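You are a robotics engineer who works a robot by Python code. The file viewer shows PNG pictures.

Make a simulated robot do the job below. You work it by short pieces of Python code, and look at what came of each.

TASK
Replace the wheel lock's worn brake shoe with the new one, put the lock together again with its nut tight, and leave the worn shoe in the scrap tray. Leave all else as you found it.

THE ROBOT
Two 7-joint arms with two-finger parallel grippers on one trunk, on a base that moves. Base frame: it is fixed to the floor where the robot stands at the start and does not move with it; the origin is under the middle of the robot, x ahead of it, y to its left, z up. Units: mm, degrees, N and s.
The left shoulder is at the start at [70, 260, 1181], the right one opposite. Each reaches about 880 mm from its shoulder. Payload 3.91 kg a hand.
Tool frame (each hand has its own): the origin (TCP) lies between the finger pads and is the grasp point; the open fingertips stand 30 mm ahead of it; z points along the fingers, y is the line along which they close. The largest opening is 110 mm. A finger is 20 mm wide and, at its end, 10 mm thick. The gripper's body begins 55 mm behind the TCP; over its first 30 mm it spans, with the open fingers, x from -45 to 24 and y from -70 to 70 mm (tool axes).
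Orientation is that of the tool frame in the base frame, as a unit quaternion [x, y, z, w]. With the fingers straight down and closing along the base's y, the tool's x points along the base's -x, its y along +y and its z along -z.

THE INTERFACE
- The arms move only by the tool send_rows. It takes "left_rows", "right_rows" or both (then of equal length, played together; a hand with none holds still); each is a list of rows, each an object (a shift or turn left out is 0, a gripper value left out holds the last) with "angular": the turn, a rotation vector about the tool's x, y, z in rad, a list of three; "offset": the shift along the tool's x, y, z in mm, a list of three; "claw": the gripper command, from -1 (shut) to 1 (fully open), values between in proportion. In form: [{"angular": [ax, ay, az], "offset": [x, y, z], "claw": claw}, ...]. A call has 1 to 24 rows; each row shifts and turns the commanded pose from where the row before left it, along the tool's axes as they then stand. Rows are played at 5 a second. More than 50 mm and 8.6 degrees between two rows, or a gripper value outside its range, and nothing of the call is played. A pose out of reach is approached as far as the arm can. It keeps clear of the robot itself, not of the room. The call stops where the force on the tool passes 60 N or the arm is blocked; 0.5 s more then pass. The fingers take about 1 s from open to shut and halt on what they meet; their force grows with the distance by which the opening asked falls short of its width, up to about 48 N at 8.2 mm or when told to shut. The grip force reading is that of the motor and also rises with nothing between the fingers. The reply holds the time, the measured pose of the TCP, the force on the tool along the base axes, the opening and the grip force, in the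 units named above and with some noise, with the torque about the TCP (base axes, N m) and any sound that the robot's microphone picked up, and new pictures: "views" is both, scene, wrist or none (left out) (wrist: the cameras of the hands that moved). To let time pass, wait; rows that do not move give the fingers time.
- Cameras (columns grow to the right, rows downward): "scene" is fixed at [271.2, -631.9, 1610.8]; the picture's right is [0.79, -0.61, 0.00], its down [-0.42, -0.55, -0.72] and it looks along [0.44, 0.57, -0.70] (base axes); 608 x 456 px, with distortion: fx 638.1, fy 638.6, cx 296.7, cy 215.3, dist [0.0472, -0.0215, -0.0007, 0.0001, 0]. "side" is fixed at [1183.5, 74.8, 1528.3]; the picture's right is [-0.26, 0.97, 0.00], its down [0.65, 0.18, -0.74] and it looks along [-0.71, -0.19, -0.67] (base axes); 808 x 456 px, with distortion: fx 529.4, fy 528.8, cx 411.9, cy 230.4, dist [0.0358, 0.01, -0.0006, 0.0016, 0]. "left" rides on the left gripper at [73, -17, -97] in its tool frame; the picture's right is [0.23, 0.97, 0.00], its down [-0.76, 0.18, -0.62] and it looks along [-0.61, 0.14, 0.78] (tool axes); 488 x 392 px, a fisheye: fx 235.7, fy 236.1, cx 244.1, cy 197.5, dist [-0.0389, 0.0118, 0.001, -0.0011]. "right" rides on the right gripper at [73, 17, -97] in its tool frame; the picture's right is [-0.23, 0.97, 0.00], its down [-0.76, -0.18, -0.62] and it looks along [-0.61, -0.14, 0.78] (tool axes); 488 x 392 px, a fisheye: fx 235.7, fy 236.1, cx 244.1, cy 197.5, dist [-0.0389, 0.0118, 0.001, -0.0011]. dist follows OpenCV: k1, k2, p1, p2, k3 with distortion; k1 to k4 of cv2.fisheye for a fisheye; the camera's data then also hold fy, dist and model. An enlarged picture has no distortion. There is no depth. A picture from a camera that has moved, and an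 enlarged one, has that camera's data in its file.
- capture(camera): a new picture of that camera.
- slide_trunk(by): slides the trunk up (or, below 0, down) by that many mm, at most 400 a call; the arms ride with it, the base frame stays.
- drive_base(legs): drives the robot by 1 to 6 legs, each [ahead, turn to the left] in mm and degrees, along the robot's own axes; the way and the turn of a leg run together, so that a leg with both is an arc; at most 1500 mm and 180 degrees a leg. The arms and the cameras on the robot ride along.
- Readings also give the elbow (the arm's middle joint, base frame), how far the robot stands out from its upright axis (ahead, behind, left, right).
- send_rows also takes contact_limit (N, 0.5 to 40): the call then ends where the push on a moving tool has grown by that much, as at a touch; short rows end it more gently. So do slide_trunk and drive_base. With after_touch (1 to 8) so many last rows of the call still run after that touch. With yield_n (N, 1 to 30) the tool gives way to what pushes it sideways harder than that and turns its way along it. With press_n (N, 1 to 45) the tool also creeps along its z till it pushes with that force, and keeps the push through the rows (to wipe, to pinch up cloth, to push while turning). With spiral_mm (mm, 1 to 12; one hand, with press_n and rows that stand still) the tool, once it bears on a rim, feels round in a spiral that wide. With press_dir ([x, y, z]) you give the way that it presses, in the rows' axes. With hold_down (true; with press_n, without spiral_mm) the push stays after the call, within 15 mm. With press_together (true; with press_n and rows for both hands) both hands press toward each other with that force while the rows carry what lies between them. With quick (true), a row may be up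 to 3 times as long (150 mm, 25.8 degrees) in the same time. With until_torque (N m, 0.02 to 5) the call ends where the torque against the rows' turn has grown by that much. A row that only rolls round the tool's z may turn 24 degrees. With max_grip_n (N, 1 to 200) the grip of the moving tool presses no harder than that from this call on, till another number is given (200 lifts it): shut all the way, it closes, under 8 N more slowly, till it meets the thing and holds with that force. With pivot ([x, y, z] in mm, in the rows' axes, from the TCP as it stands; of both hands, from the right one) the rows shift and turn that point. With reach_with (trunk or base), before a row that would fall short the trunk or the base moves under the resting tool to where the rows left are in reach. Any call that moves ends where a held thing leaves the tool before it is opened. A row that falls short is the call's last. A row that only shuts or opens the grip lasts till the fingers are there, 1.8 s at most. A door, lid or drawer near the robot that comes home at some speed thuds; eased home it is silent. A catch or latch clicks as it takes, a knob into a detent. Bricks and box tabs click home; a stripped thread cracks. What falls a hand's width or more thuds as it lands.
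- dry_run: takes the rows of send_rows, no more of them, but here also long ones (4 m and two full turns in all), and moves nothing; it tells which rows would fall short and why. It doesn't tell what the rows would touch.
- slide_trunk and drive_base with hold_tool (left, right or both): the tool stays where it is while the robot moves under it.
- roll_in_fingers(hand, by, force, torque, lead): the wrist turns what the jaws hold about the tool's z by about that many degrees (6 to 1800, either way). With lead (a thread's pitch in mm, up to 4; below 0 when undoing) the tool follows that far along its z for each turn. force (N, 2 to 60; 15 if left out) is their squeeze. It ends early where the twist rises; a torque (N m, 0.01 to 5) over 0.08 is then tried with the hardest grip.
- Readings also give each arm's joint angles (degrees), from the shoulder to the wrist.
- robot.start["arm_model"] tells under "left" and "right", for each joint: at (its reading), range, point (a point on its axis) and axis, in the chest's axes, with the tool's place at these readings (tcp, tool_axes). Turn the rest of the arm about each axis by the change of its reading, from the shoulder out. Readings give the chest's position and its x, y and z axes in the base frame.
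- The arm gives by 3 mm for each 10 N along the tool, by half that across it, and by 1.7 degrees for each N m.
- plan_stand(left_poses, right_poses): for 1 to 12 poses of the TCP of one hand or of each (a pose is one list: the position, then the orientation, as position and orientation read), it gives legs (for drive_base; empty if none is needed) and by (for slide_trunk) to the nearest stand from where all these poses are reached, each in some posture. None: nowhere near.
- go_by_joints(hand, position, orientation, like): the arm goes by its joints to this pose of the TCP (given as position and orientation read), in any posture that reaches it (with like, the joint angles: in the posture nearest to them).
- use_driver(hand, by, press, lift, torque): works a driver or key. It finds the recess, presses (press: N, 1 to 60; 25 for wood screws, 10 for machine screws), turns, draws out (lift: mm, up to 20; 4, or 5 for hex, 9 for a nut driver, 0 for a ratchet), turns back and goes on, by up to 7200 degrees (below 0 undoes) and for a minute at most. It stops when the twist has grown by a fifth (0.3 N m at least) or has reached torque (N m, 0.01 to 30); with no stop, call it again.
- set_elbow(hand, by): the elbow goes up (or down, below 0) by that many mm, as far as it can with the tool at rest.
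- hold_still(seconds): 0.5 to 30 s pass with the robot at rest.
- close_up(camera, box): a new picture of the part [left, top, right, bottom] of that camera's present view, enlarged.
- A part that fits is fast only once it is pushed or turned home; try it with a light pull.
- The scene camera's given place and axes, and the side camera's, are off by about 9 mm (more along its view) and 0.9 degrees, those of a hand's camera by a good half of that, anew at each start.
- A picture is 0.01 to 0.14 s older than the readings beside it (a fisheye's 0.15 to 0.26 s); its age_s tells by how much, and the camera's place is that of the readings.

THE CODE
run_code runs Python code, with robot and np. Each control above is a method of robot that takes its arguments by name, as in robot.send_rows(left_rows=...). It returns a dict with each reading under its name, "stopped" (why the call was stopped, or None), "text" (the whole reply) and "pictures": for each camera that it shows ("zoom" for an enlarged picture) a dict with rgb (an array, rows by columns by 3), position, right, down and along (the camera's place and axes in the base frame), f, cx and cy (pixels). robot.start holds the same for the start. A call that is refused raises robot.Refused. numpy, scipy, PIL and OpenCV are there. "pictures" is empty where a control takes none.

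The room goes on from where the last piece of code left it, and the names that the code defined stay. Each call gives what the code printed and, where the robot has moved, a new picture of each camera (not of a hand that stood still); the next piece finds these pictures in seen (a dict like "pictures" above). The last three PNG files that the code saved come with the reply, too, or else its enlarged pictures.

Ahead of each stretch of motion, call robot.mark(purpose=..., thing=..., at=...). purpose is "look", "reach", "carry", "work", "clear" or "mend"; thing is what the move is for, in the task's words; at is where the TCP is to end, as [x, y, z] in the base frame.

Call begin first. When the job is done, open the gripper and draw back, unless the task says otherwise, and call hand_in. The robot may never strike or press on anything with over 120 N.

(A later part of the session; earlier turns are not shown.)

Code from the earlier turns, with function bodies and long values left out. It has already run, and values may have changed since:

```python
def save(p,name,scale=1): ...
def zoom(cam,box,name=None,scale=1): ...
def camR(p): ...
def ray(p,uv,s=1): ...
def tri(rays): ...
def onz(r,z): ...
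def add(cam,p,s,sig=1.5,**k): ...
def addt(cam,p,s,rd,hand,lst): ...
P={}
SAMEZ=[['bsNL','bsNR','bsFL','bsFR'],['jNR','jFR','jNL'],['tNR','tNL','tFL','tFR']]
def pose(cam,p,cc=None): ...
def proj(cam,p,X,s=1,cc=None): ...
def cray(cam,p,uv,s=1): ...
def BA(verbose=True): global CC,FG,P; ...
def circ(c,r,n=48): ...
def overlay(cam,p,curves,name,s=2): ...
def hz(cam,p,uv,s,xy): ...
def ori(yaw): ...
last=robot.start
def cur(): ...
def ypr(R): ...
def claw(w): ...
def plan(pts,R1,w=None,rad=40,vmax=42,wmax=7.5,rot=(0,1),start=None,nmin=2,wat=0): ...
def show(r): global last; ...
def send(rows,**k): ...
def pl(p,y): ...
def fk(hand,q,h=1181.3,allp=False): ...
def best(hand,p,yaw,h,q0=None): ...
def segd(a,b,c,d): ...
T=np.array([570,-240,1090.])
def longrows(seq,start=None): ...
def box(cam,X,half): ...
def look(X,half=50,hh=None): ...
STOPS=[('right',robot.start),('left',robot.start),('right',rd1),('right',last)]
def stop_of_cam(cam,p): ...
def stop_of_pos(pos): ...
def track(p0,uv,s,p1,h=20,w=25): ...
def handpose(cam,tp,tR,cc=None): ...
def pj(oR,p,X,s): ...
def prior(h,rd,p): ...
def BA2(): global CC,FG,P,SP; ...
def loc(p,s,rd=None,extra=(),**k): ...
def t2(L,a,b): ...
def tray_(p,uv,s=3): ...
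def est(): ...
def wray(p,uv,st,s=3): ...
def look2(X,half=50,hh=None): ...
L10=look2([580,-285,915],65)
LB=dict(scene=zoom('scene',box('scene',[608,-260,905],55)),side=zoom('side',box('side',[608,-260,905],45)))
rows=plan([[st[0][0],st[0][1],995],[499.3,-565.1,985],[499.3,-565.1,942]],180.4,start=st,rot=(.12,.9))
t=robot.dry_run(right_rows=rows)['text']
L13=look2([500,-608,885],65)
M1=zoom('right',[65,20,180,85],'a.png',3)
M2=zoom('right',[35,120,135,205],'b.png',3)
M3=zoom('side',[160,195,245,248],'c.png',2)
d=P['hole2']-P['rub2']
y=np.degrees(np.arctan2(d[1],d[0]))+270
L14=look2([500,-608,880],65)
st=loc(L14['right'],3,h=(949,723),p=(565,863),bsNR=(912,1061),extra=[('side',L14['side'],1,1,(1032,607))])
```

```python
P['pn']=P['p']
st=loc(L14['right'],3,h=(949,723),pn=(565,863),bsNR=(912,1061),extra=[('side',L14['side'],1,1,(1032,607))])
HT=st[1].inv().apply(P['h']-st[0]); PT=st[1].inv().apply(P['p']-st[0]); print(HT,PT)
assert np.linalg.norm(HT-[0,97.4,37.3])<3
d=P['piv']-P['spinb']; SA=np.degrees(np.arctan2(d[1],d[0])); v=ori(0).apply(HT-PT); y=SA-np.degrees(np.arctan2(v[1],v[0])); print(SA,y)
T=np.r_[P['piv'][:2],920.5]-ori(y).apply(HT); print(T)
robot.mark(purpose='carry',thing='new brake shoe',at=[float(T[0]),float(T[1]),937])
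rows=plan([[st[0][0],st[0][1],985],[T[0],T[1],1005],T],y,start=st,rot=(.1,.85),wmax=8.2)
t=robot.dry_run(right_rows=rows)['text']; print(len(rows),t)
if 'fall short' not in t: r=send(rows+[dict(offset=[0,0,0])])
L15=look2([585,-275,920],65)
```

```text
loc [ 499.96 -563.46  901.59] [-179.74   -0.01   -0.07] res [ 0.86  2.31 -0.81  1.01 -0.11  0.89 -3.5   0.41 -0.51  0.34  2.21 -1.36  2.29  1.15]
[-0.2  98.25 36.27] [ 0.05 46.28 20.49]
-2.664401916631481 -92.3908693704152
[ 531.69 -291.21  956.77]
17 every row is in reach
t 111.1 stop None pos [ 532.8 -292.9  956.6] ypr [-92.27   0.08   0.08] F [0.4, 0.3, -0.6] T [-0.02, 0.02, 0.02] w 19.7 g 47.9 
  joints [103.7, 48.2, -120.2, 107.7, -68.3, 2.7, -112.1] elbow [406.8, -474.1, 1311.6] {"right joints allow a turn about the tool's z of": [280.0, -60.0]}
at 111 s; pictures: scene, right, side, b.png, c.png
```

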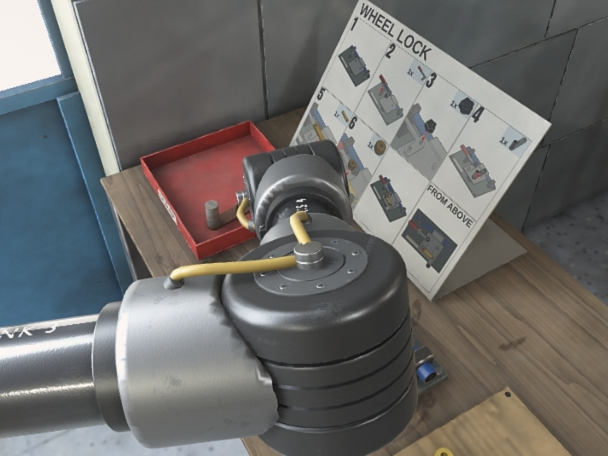

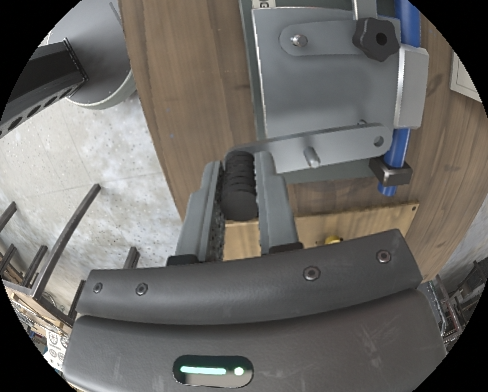

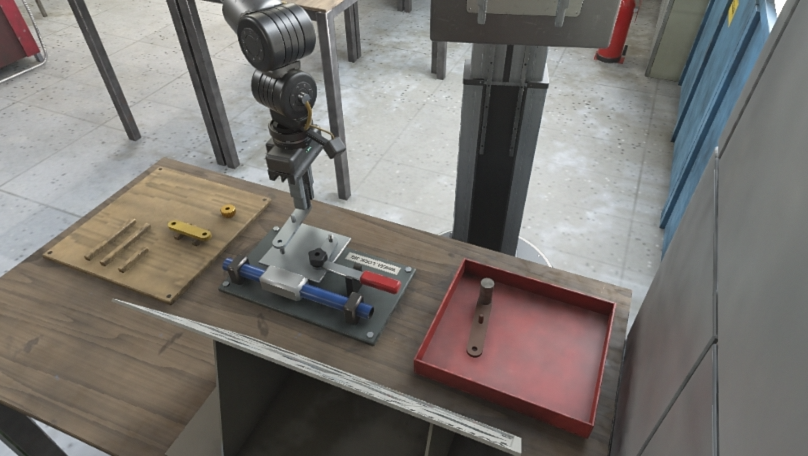

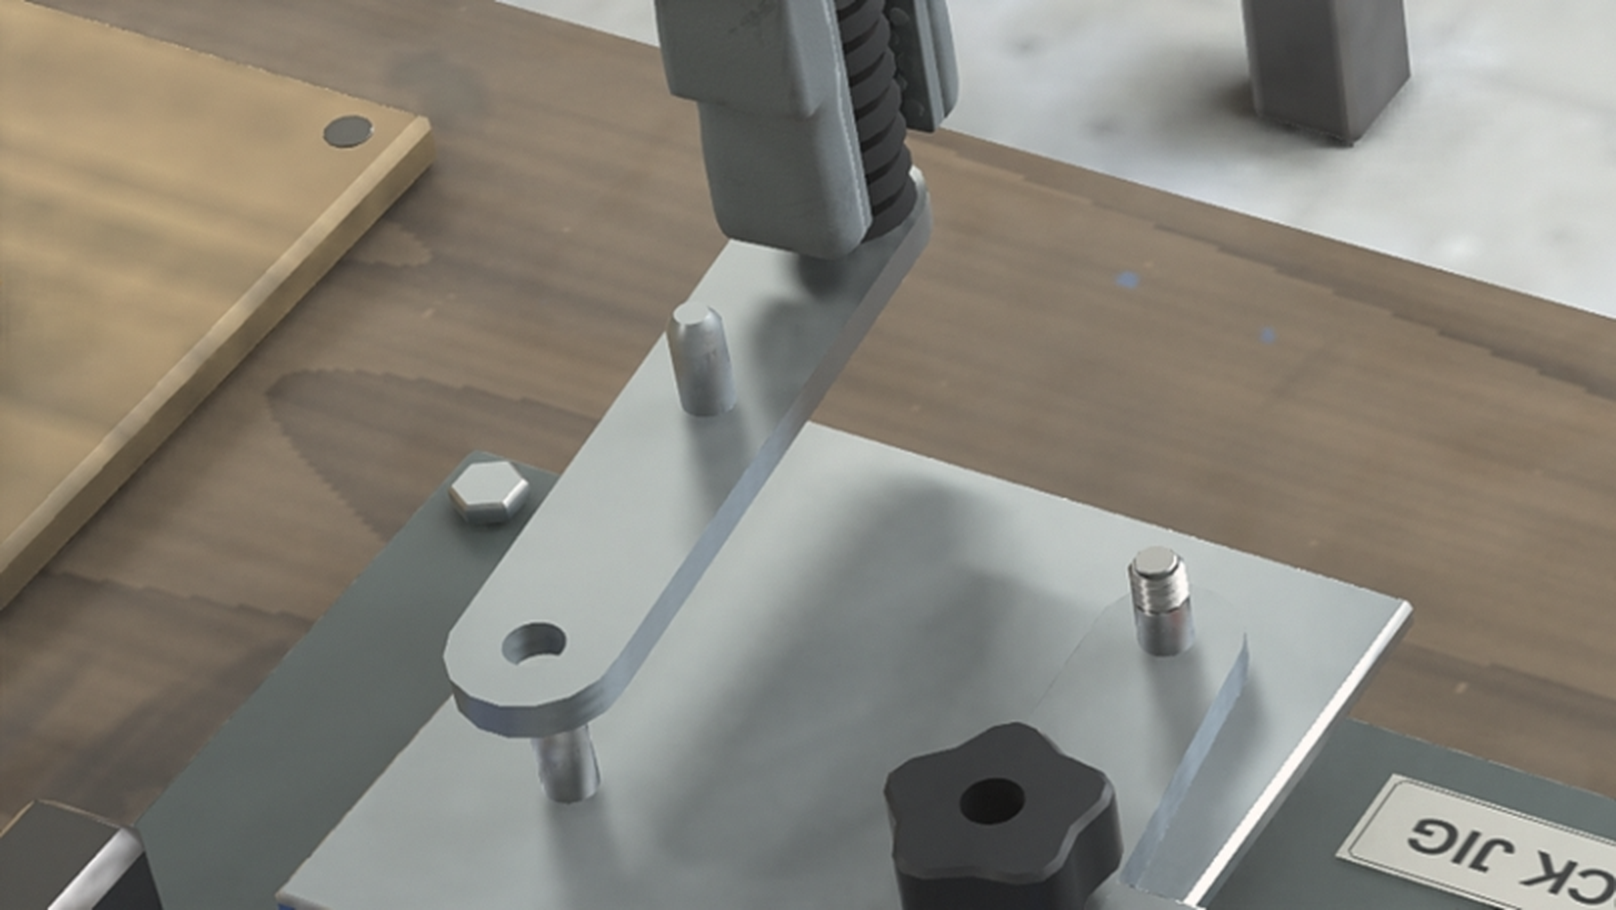

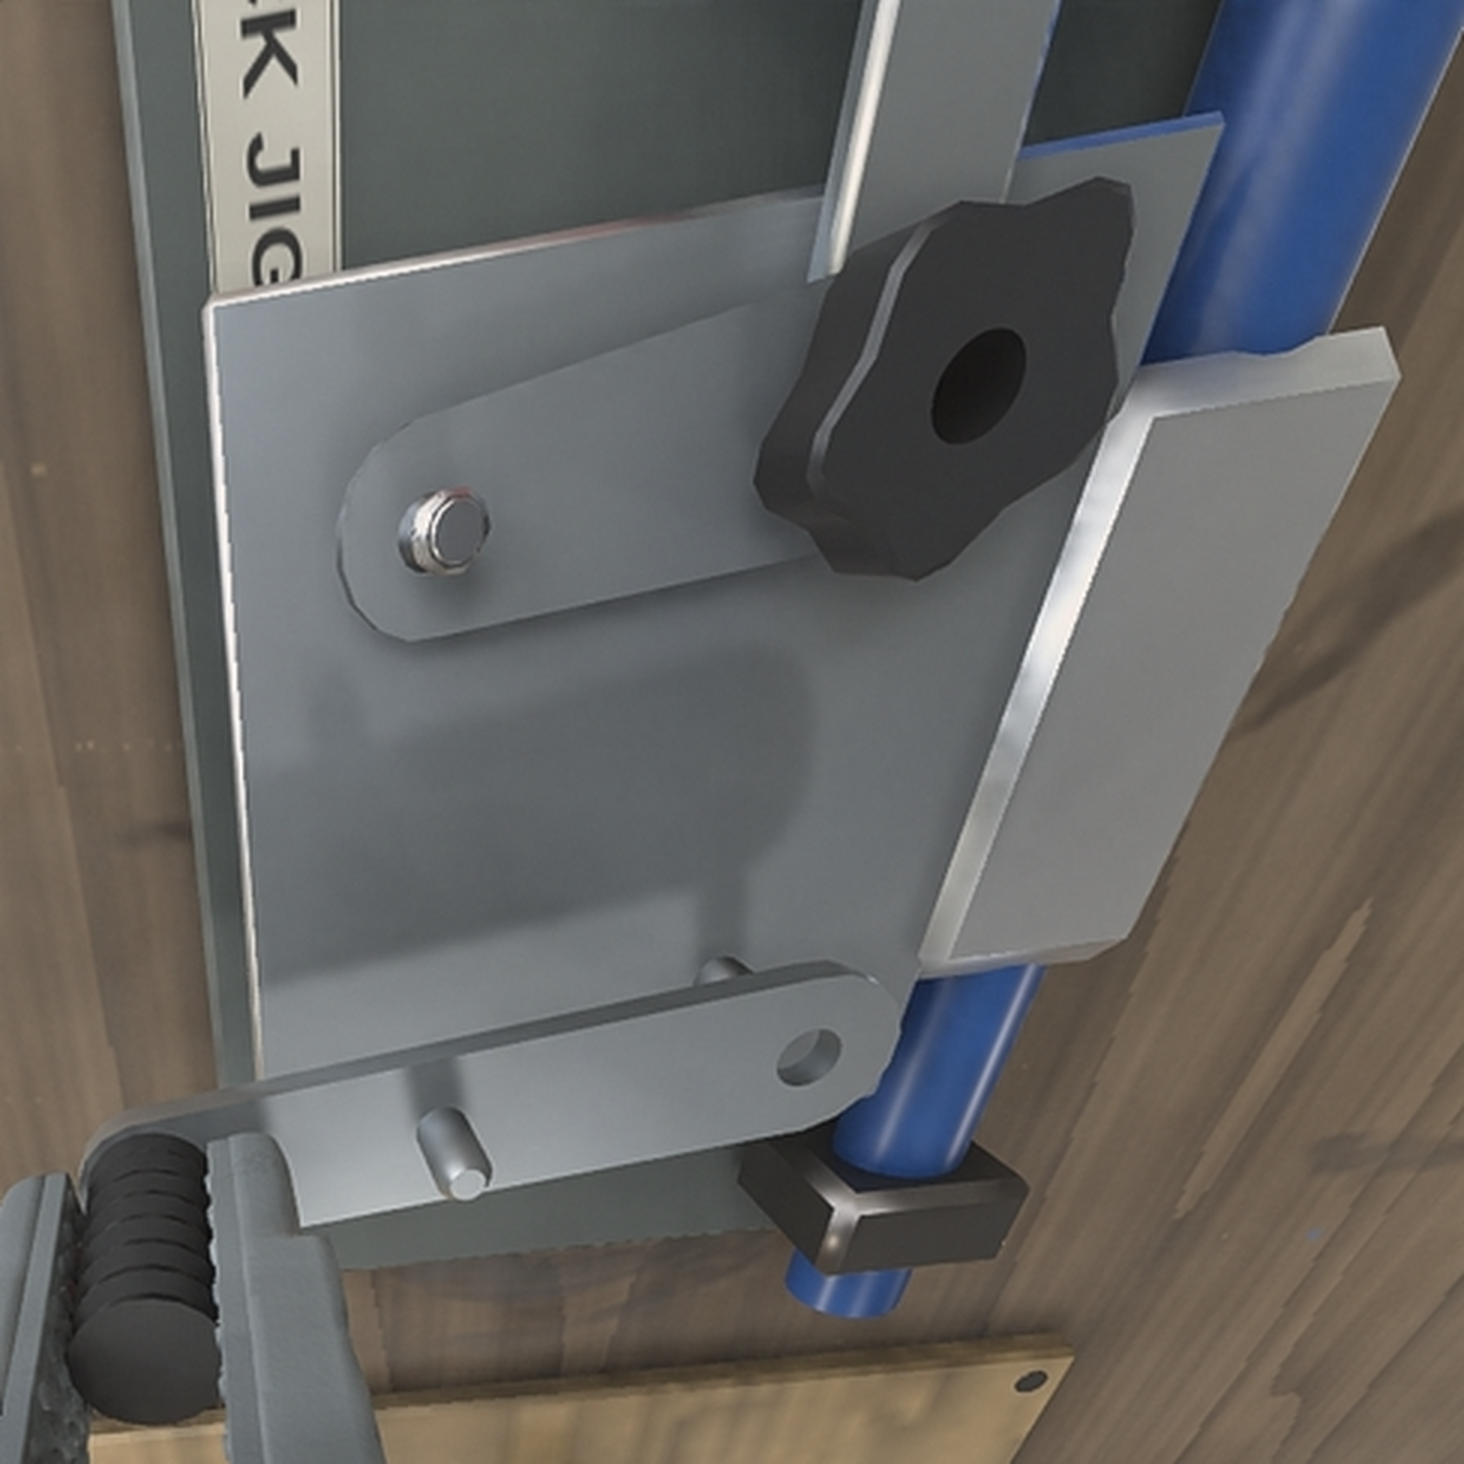

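```python
st=loc(L15['right'],3,studb=(459,531),knob=(978,388),bsFL=(1031,1381))
def t3(L,a,b,st):
    X,e=tri([wray(L['right'],a,st),cray('side',L['side'],b,2)]); print(X,round(e[0],2)); return X
H=t3(L15,(808,1058),(534,644),st); PN=t3(L15,(467,1184),(690,313),st)
print('hole-piv',H-P['piv'],'pin-old',PN-P['spinb'],'tool',st[1].inv().apply(H-st[0]),st[1].inv().apply(PN-st[0]))
```

```text
loc [ 532.31 -292.65  958.58] [-92.34   0.01   0.18] res [ 0.18  0.36  2.68 -0.39 -0.74 -1.18 -0.62 -0.55  0.73  0.24 -0.36  1.41]
[ 630.56 -296.58  921.65] 0.73
[ 577.93 -294.73  936.93] 0.63
hole-piv [ 0.72 -1.06 13.6 ] pin-old [ 0.15 -1.64 20.91] tool [ 0.09 98.22 37.24] [-0.22 45.61 21.79]
at 111 s; pictures: none, as the robot has not moved
```

```python
r=show(robot.hold_still(seconds=.5))
L16=look2([585,-275,920],65)
def follow(p0,uv,s,p1,h=14):
    d,m=track(p0,uv,s,p1,h=h,w=12); u=(np.array(uv)+d+.5)/s-.5
    u=(u-[p0['cx'],p0['cy']])*p1['f']/p0['f']+[p1['cx'],p1['cy']]; print('  moved',d,round(float(m),2)); return (u+.5)*s-.5
fr=lambda uv:follow(L15['right'],uv,3,L16['right']); fs=lambda uv:follow(L15['side'],uv,2,L16['side'])
st=loc(L16['right'],3,studb=fr((459,531)),knob=fr((978,388)),bsFL=fr((1031,1381)))
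H=t3(L16,fr((808,1058)),fs((534,644)),st); PN=t3(L16,fr((467,1184)),fs((690,313)),st)
print('hole-piv',H-P['piv'],'pin-old',PN-P['spinb'],'tool',st[1].inv().apply(H-st[0]),st[1].inv().apply(PN-st[0]))
for n,uv in dict(studb=(1155,560),knob=(992,801),jNR=(488,484),bsNL=(348,131)).items(): print(n,proj('side',L15['side'],P[n],2)-uv)
```

```text
t 111.6 stop None pos [ 532.9 -293.1  956.9] ypr [-92.27   0.08   0.08] F [0.2, -0.2, -0.9] T [0.0, 0.03, 0.01] w 19.7 g 48.1 
  joints [103.8, 48.2, -120.2, 107.8, -68.4, 2.7, -112.1] elbow [406.8, -474.1, 1311.6] {'left_mean force': [-0.32, 0.46, -0.01], 'right_mean force': [0.45, -0.02, -0.87]}
  moved [ 5.27 -0.93] 0.94
  moved [20.86 -6.19] 0.98
  moved [6.84 8.68] 0.96
loc [ 532.22 -292.81  956.09] [-92.31   0.04   0.12] res [-0.02  0.46 -1.37 -0.22  0.25 -0.52  0.49 -1.38 -0.53  0.95  0.14  0.06]
  moved [-0.38 -0.23] 0.97
  moved [-2.21 -0.9 ] 0.98
[ 629.8  -296.69  920.5 ] 0.08
  moved [-0.08  0.04] 0.99
  moved [-1.67 -0.69] 0.98
[ 577.52 -294.59  936.17] 0.13
hole-piv [-0.04 -1.18 12.44] pin-old [-0.26 -1.5  20.15] tool [ 0.03 97.59 35.79] [ 0.04 45.3  20.01]
studb [ 2.15 -0.03]
knob [ 1.39 -0.72]
jNR [ 0.14 -0.27]
bsNL [-0.83  0.84]
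at 112 s; pictures: scene, side, b.png, c.png
```

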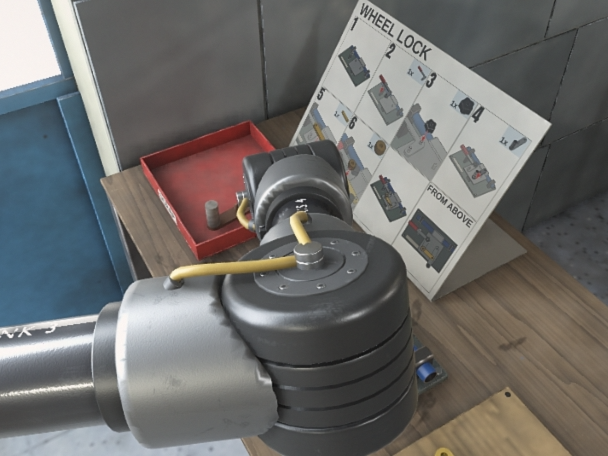

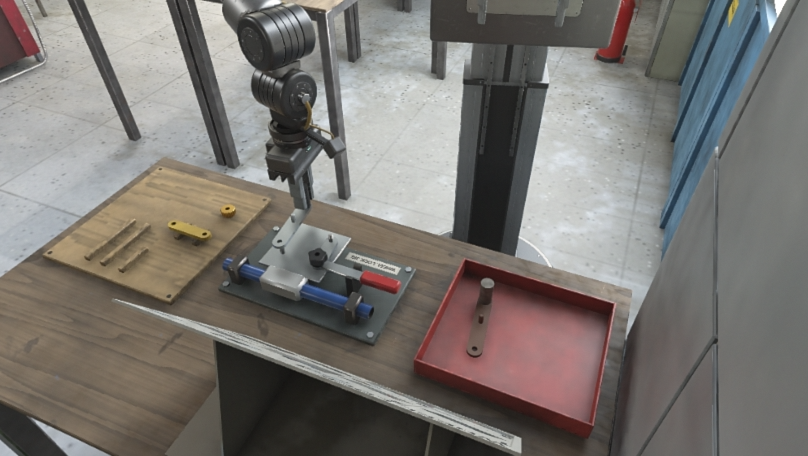

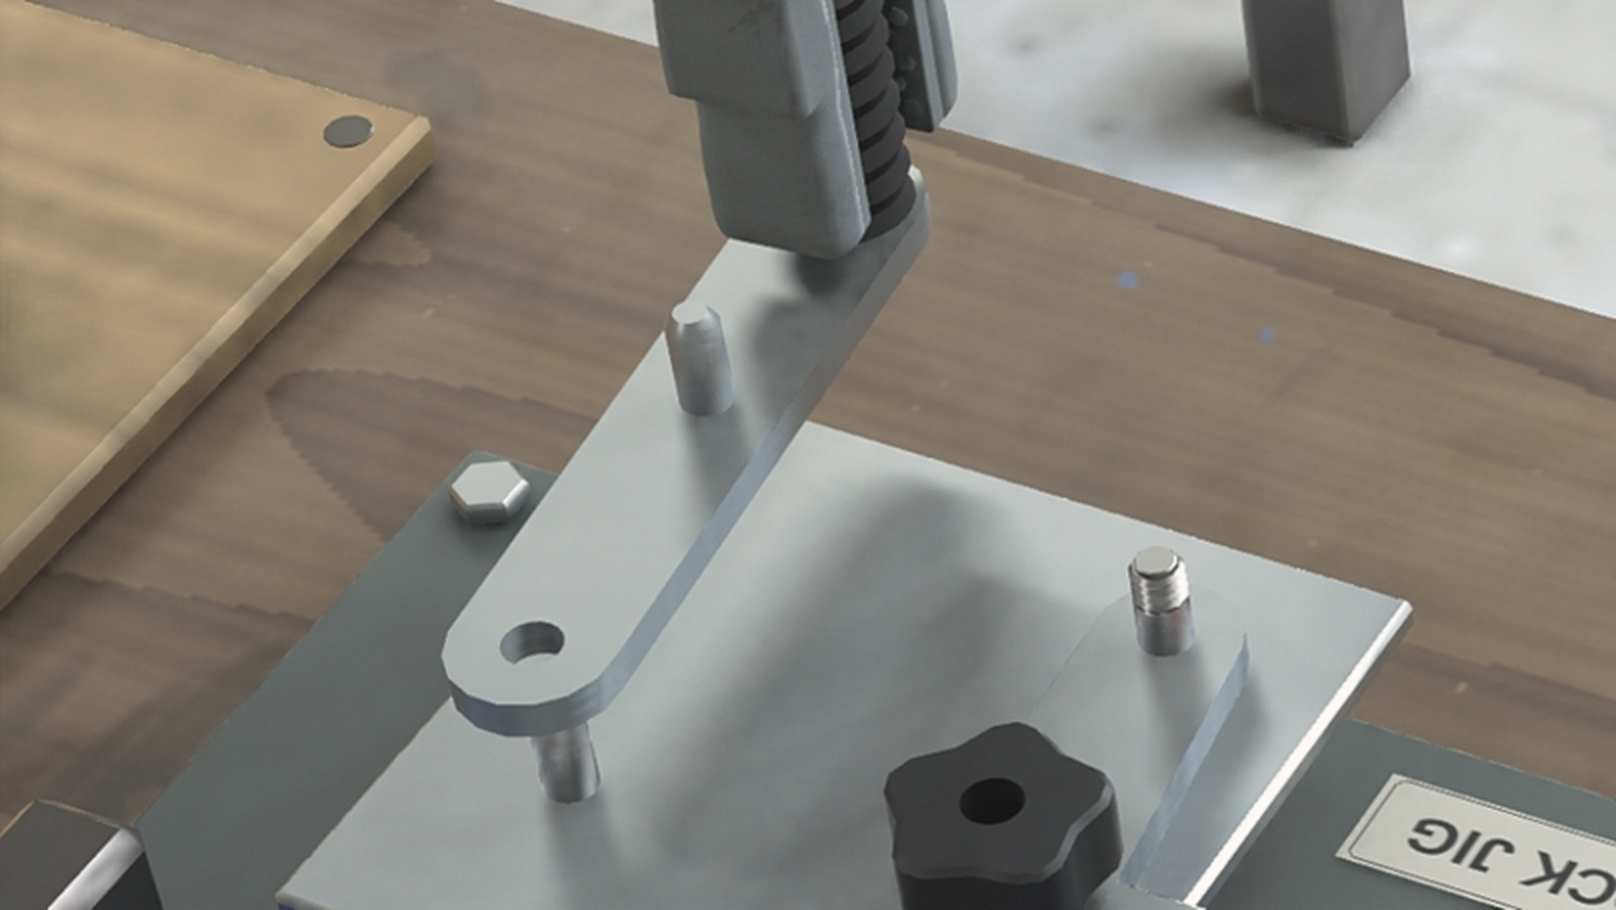

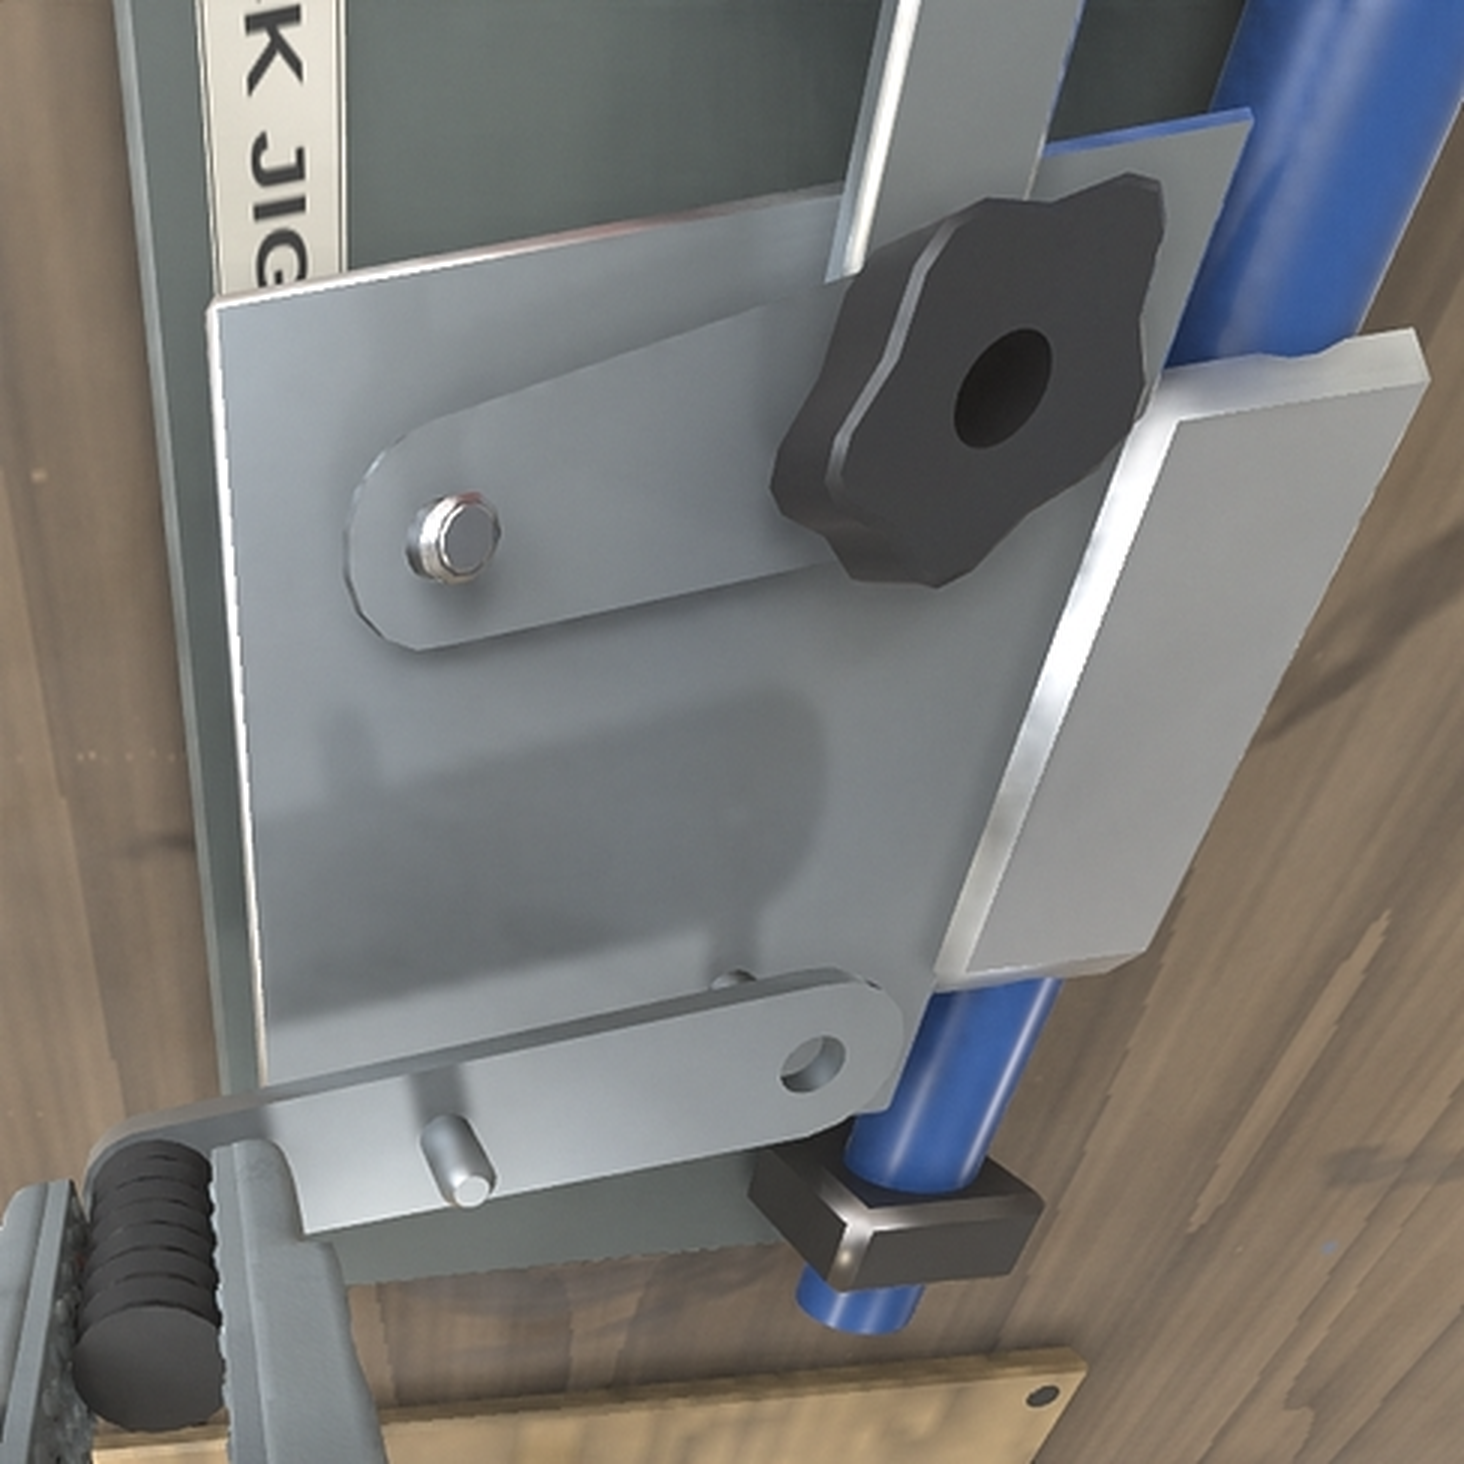

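```python
def brows(ds,R): return [dict(offset=[float(x) for x in R.inv().apply(d)]) for d in ds]
r=send(brows([[.05,.65,-1.5],[.05,.65,-2]]+[[0,0,-2]]*7+[[0,0,-1]]*6,st[1]),contact_limit=5)
r=show(robot.hold_still(seconds=.5))
L17=look2([585,-275,910],65)
```

```text
t 115.2 stop stopped in row 15 (right hand): the force on the tool changed by as much as was asked; the commanded pose now lies on the row's line, as far along as the tool got pos [ 531.8 -291.6  937.8] ypr [-92.27   0.     0.16] F [-0.5, 0.4, 0.8] T [-0.03, -0.02, -0.06] w 19.7 g 47.9 
  joints [101.0, 47.7, -120.4, 106.6, -66.6, 0.7, -112.7] elbow [410.6, -470.0, 1296.3] {"right joints allow a turn about the tool's z of": [280.0, -60.0], 'stopped in row 15 (right hand)': "the force on the tool changed by as much as was asked; the commanded pose now lies on the row's line, as far along as the tool got"}
t 115.7 stop None pos [ 531.8 -291.6  937.8] ypr [-92.27   0.     0.16] F [-1.2, -1.1, 0.6] T [0.03, -0.01, -0.01] w 19.7 g 48.2 
  joints [101.0, 47.7, -120.4, 106.6, -66.6, 0.7, -112.7] elbow [410.6, -470.0, 1296.3] {'left_mean force': [-0.09, -0.03, 0.01], 'right_mean force': [-0.07, 0.11, 0.75]}
at 116 s; pictures: scene, right, side, b.png, c.png
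```

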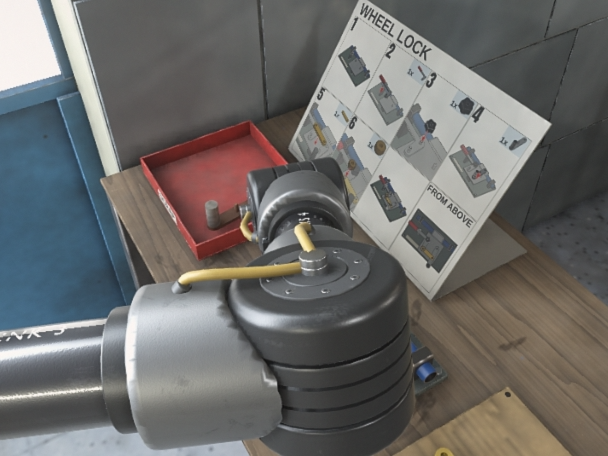

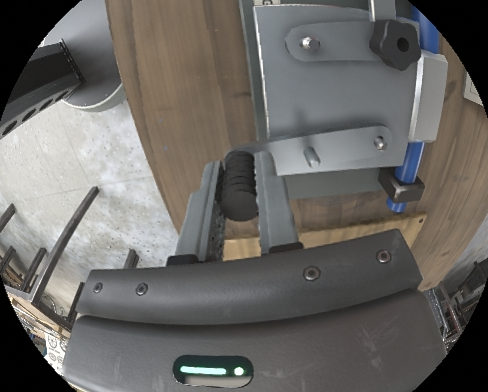

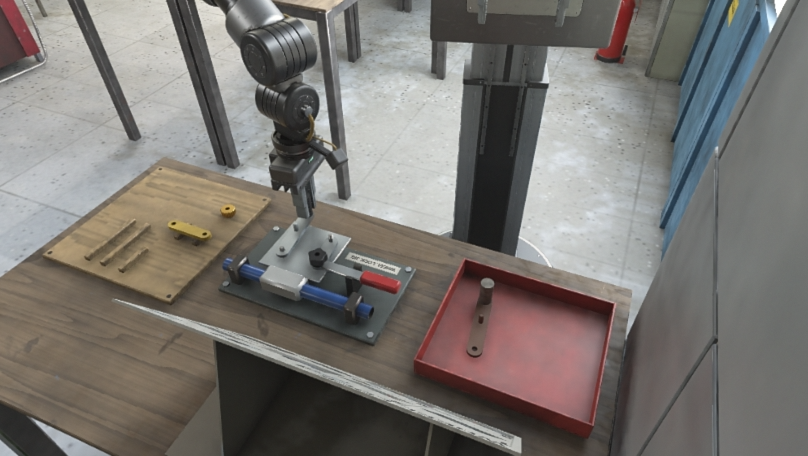

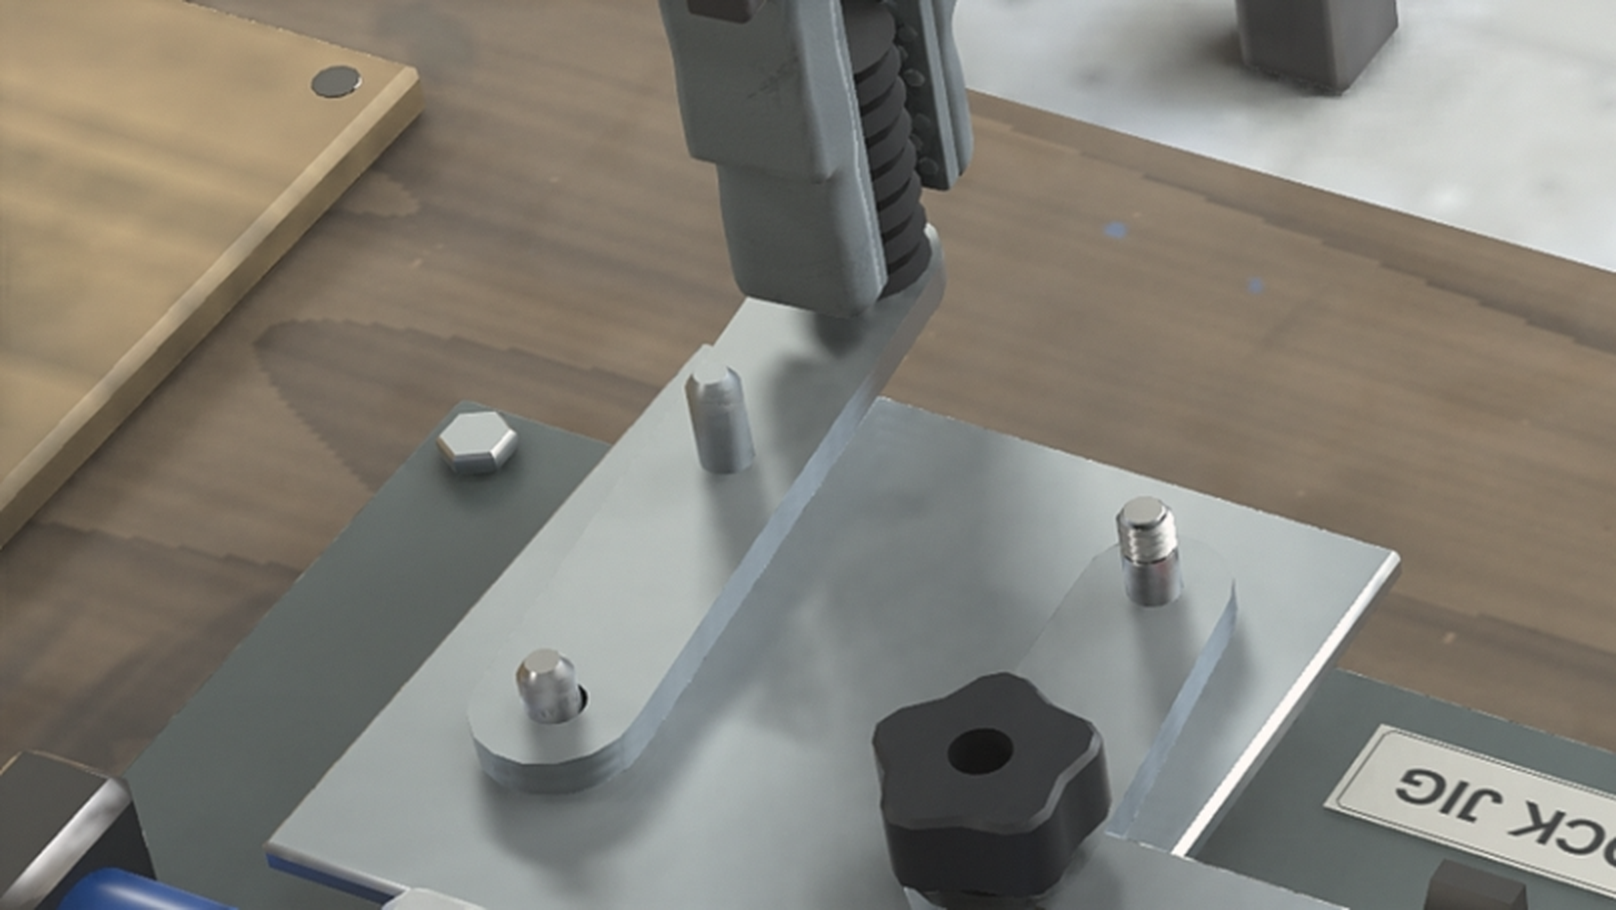

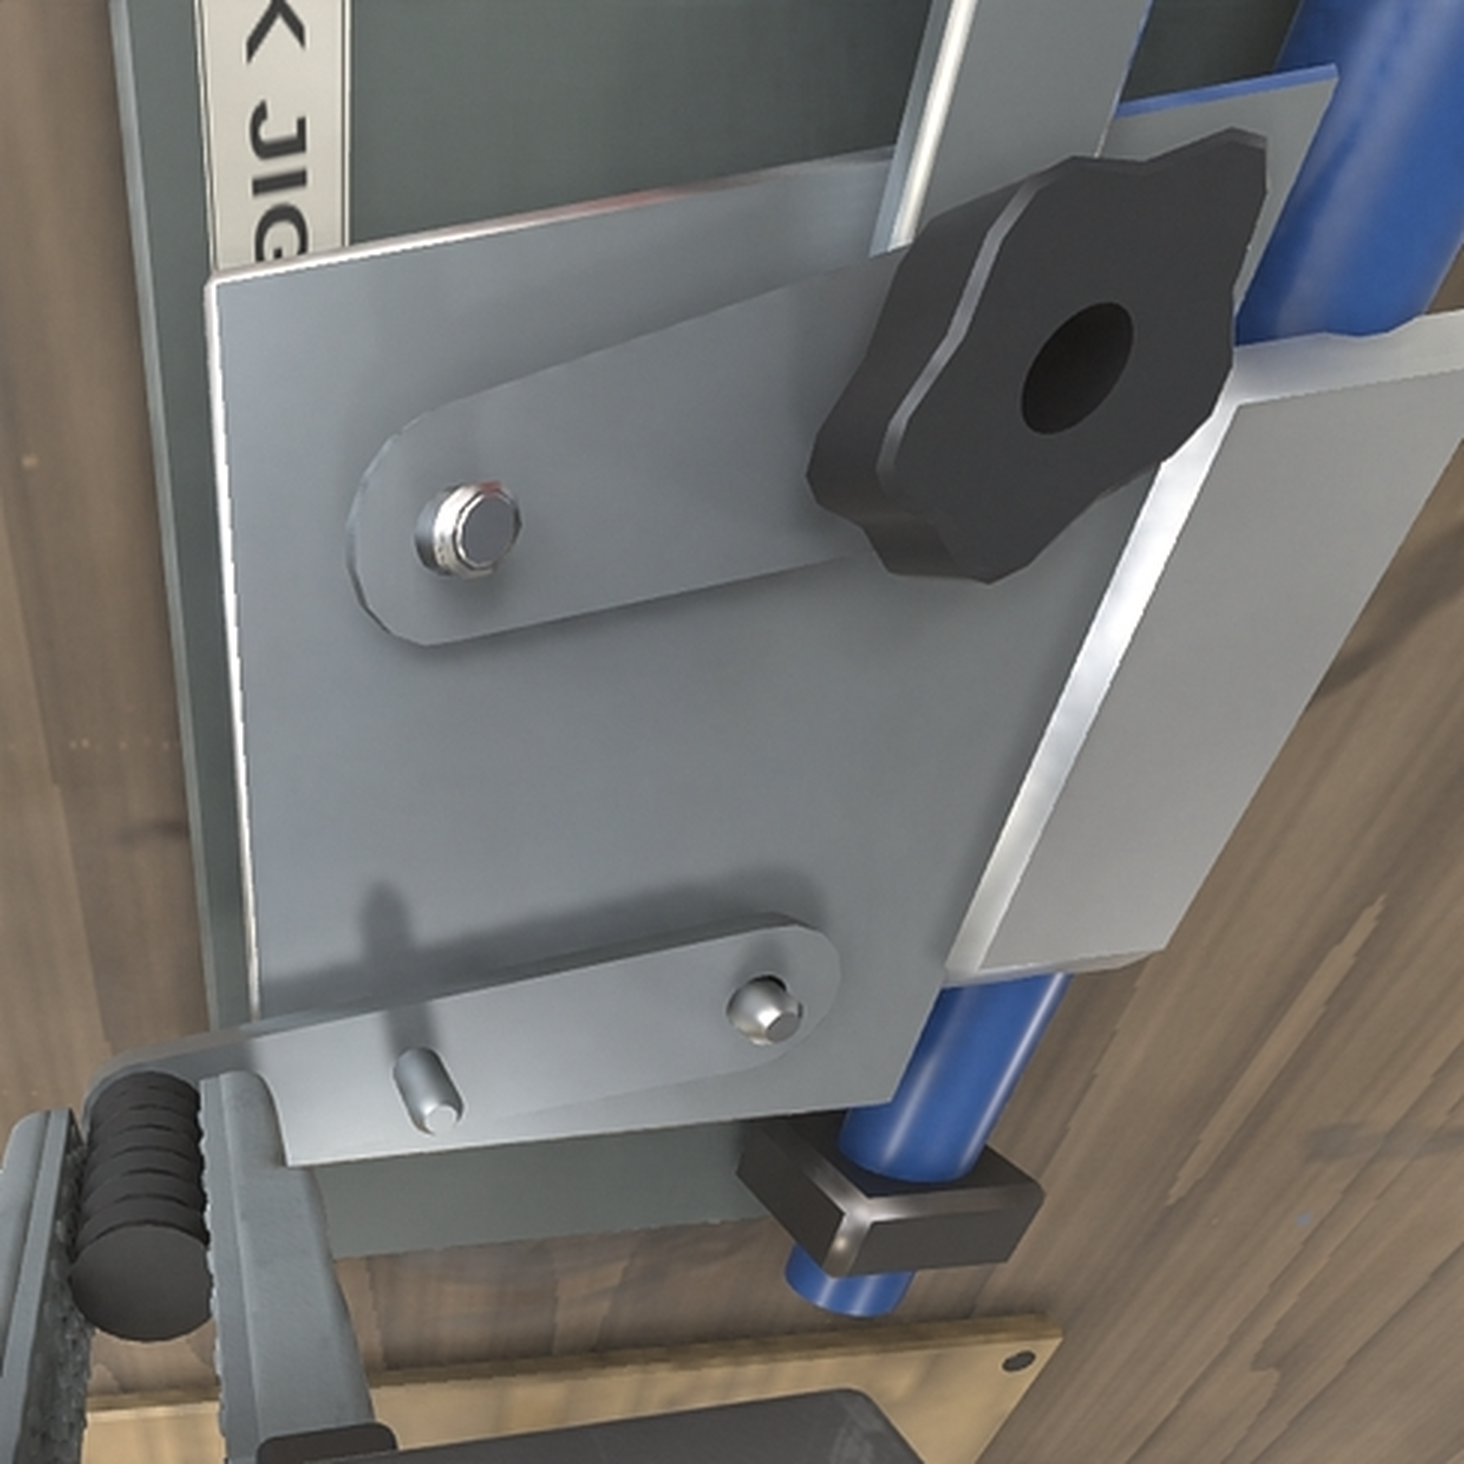

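```python
st=loc(L17['right'],3,studb=(489,529),knob=(1076,370),bsFL=(1019,1361),piv=(782,1026))
PN=t3(L17,(440,1118),(709,372),st); SD=t3(L17,(489,529),(1143,510),st); dist=np.linalg.norm((PN-SD)[:2]); print(PN-P['spinb'],dist)
if abs(dist-70)<.7 and abs(PN[2]-916)<.8:
    robot.mark(purpose='clear',thing='new brake shoe',at=[float(x) for x in st[0]])
    r=send([dict(claw=claw(38))])
    LK=(P['lkA']+P['lkB'])/2; d=P['lkA']-P['lkB']; LKY=np.degrees(np.arctan2(d[1],d[0]))+180
    robot.mark(purpose='reach',thing='link',at=[float(LK[0]),float(LK[1]),895.5])
    rows=plan([[st[0][0],st[0][1],1020],[LK[0],LK[1],985],[LK[0],LK[1],915]],LKY,start=st)
    t=robot.dry_run(right_rows=rows)['text']; print(len(rows),t)
    if 'fall short' not in t: r=send(rows+[dict(offset=[0,0,0])]*3)
    L18=look2([601,-496,880],55)
```

```text
loc [ 531.98 -291.12  936.05] [-92.35  -0.01   0.15] res [-0.26  0.11 -2.04  0.06  0.68 -0.59  0.07 -0.89 -0.35  0.79 -0.5  -0.11  0.64 -0.38]
[ 577.36 -292.95  915.91] 0.16
[ 587.64 -223.89  915.09] 0.08
[-0.43  0.14 -0.1 ] 69.82850021943013
t 116.2 stop None pos [ 532.1 -291.8  937.5] ypr [-92.27   0.     0.16] F [0.8, -0.3, 0.2] T [-0.03, 0.01, 0.03] w 37.6 g 0.0 
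  joints [101.0, 47.7, -120.4, 106.5, -66.5, 0.7, -112.7] elbow [408.1, -468.9, 1297.6] {'left_mean force': [0.27, 0.06, 0.32], 'right_mean force': [0.01, -0.28, 0.45], "right joints allow a turn about the tool's z of": [280.0, -60.0]}
11 every row is in reach
t 119.1 stop None pos [ 603.1 -497.1  915.7] ypr [-98.6   -0.09  -0.07] F [-0.4, -0.4, 0.4] T [-0.01, -0.01, 0.02] w 37.6 g 0.1 
  joints [97.6, 55.1, -125.9, 68.6, -63.6, 14.3, -148.2] elbow [380.1, -506.8, 1270.9] {'left_mean force': [0.05, 0.21, 0.11], 'right_mean force': [-0.22, 0.12, -0.38], "right joints allow a turn about the tool's z of": [330.0, -30.0]}
at 119 s; pictures: scene, right, side, b.png, c.png
```

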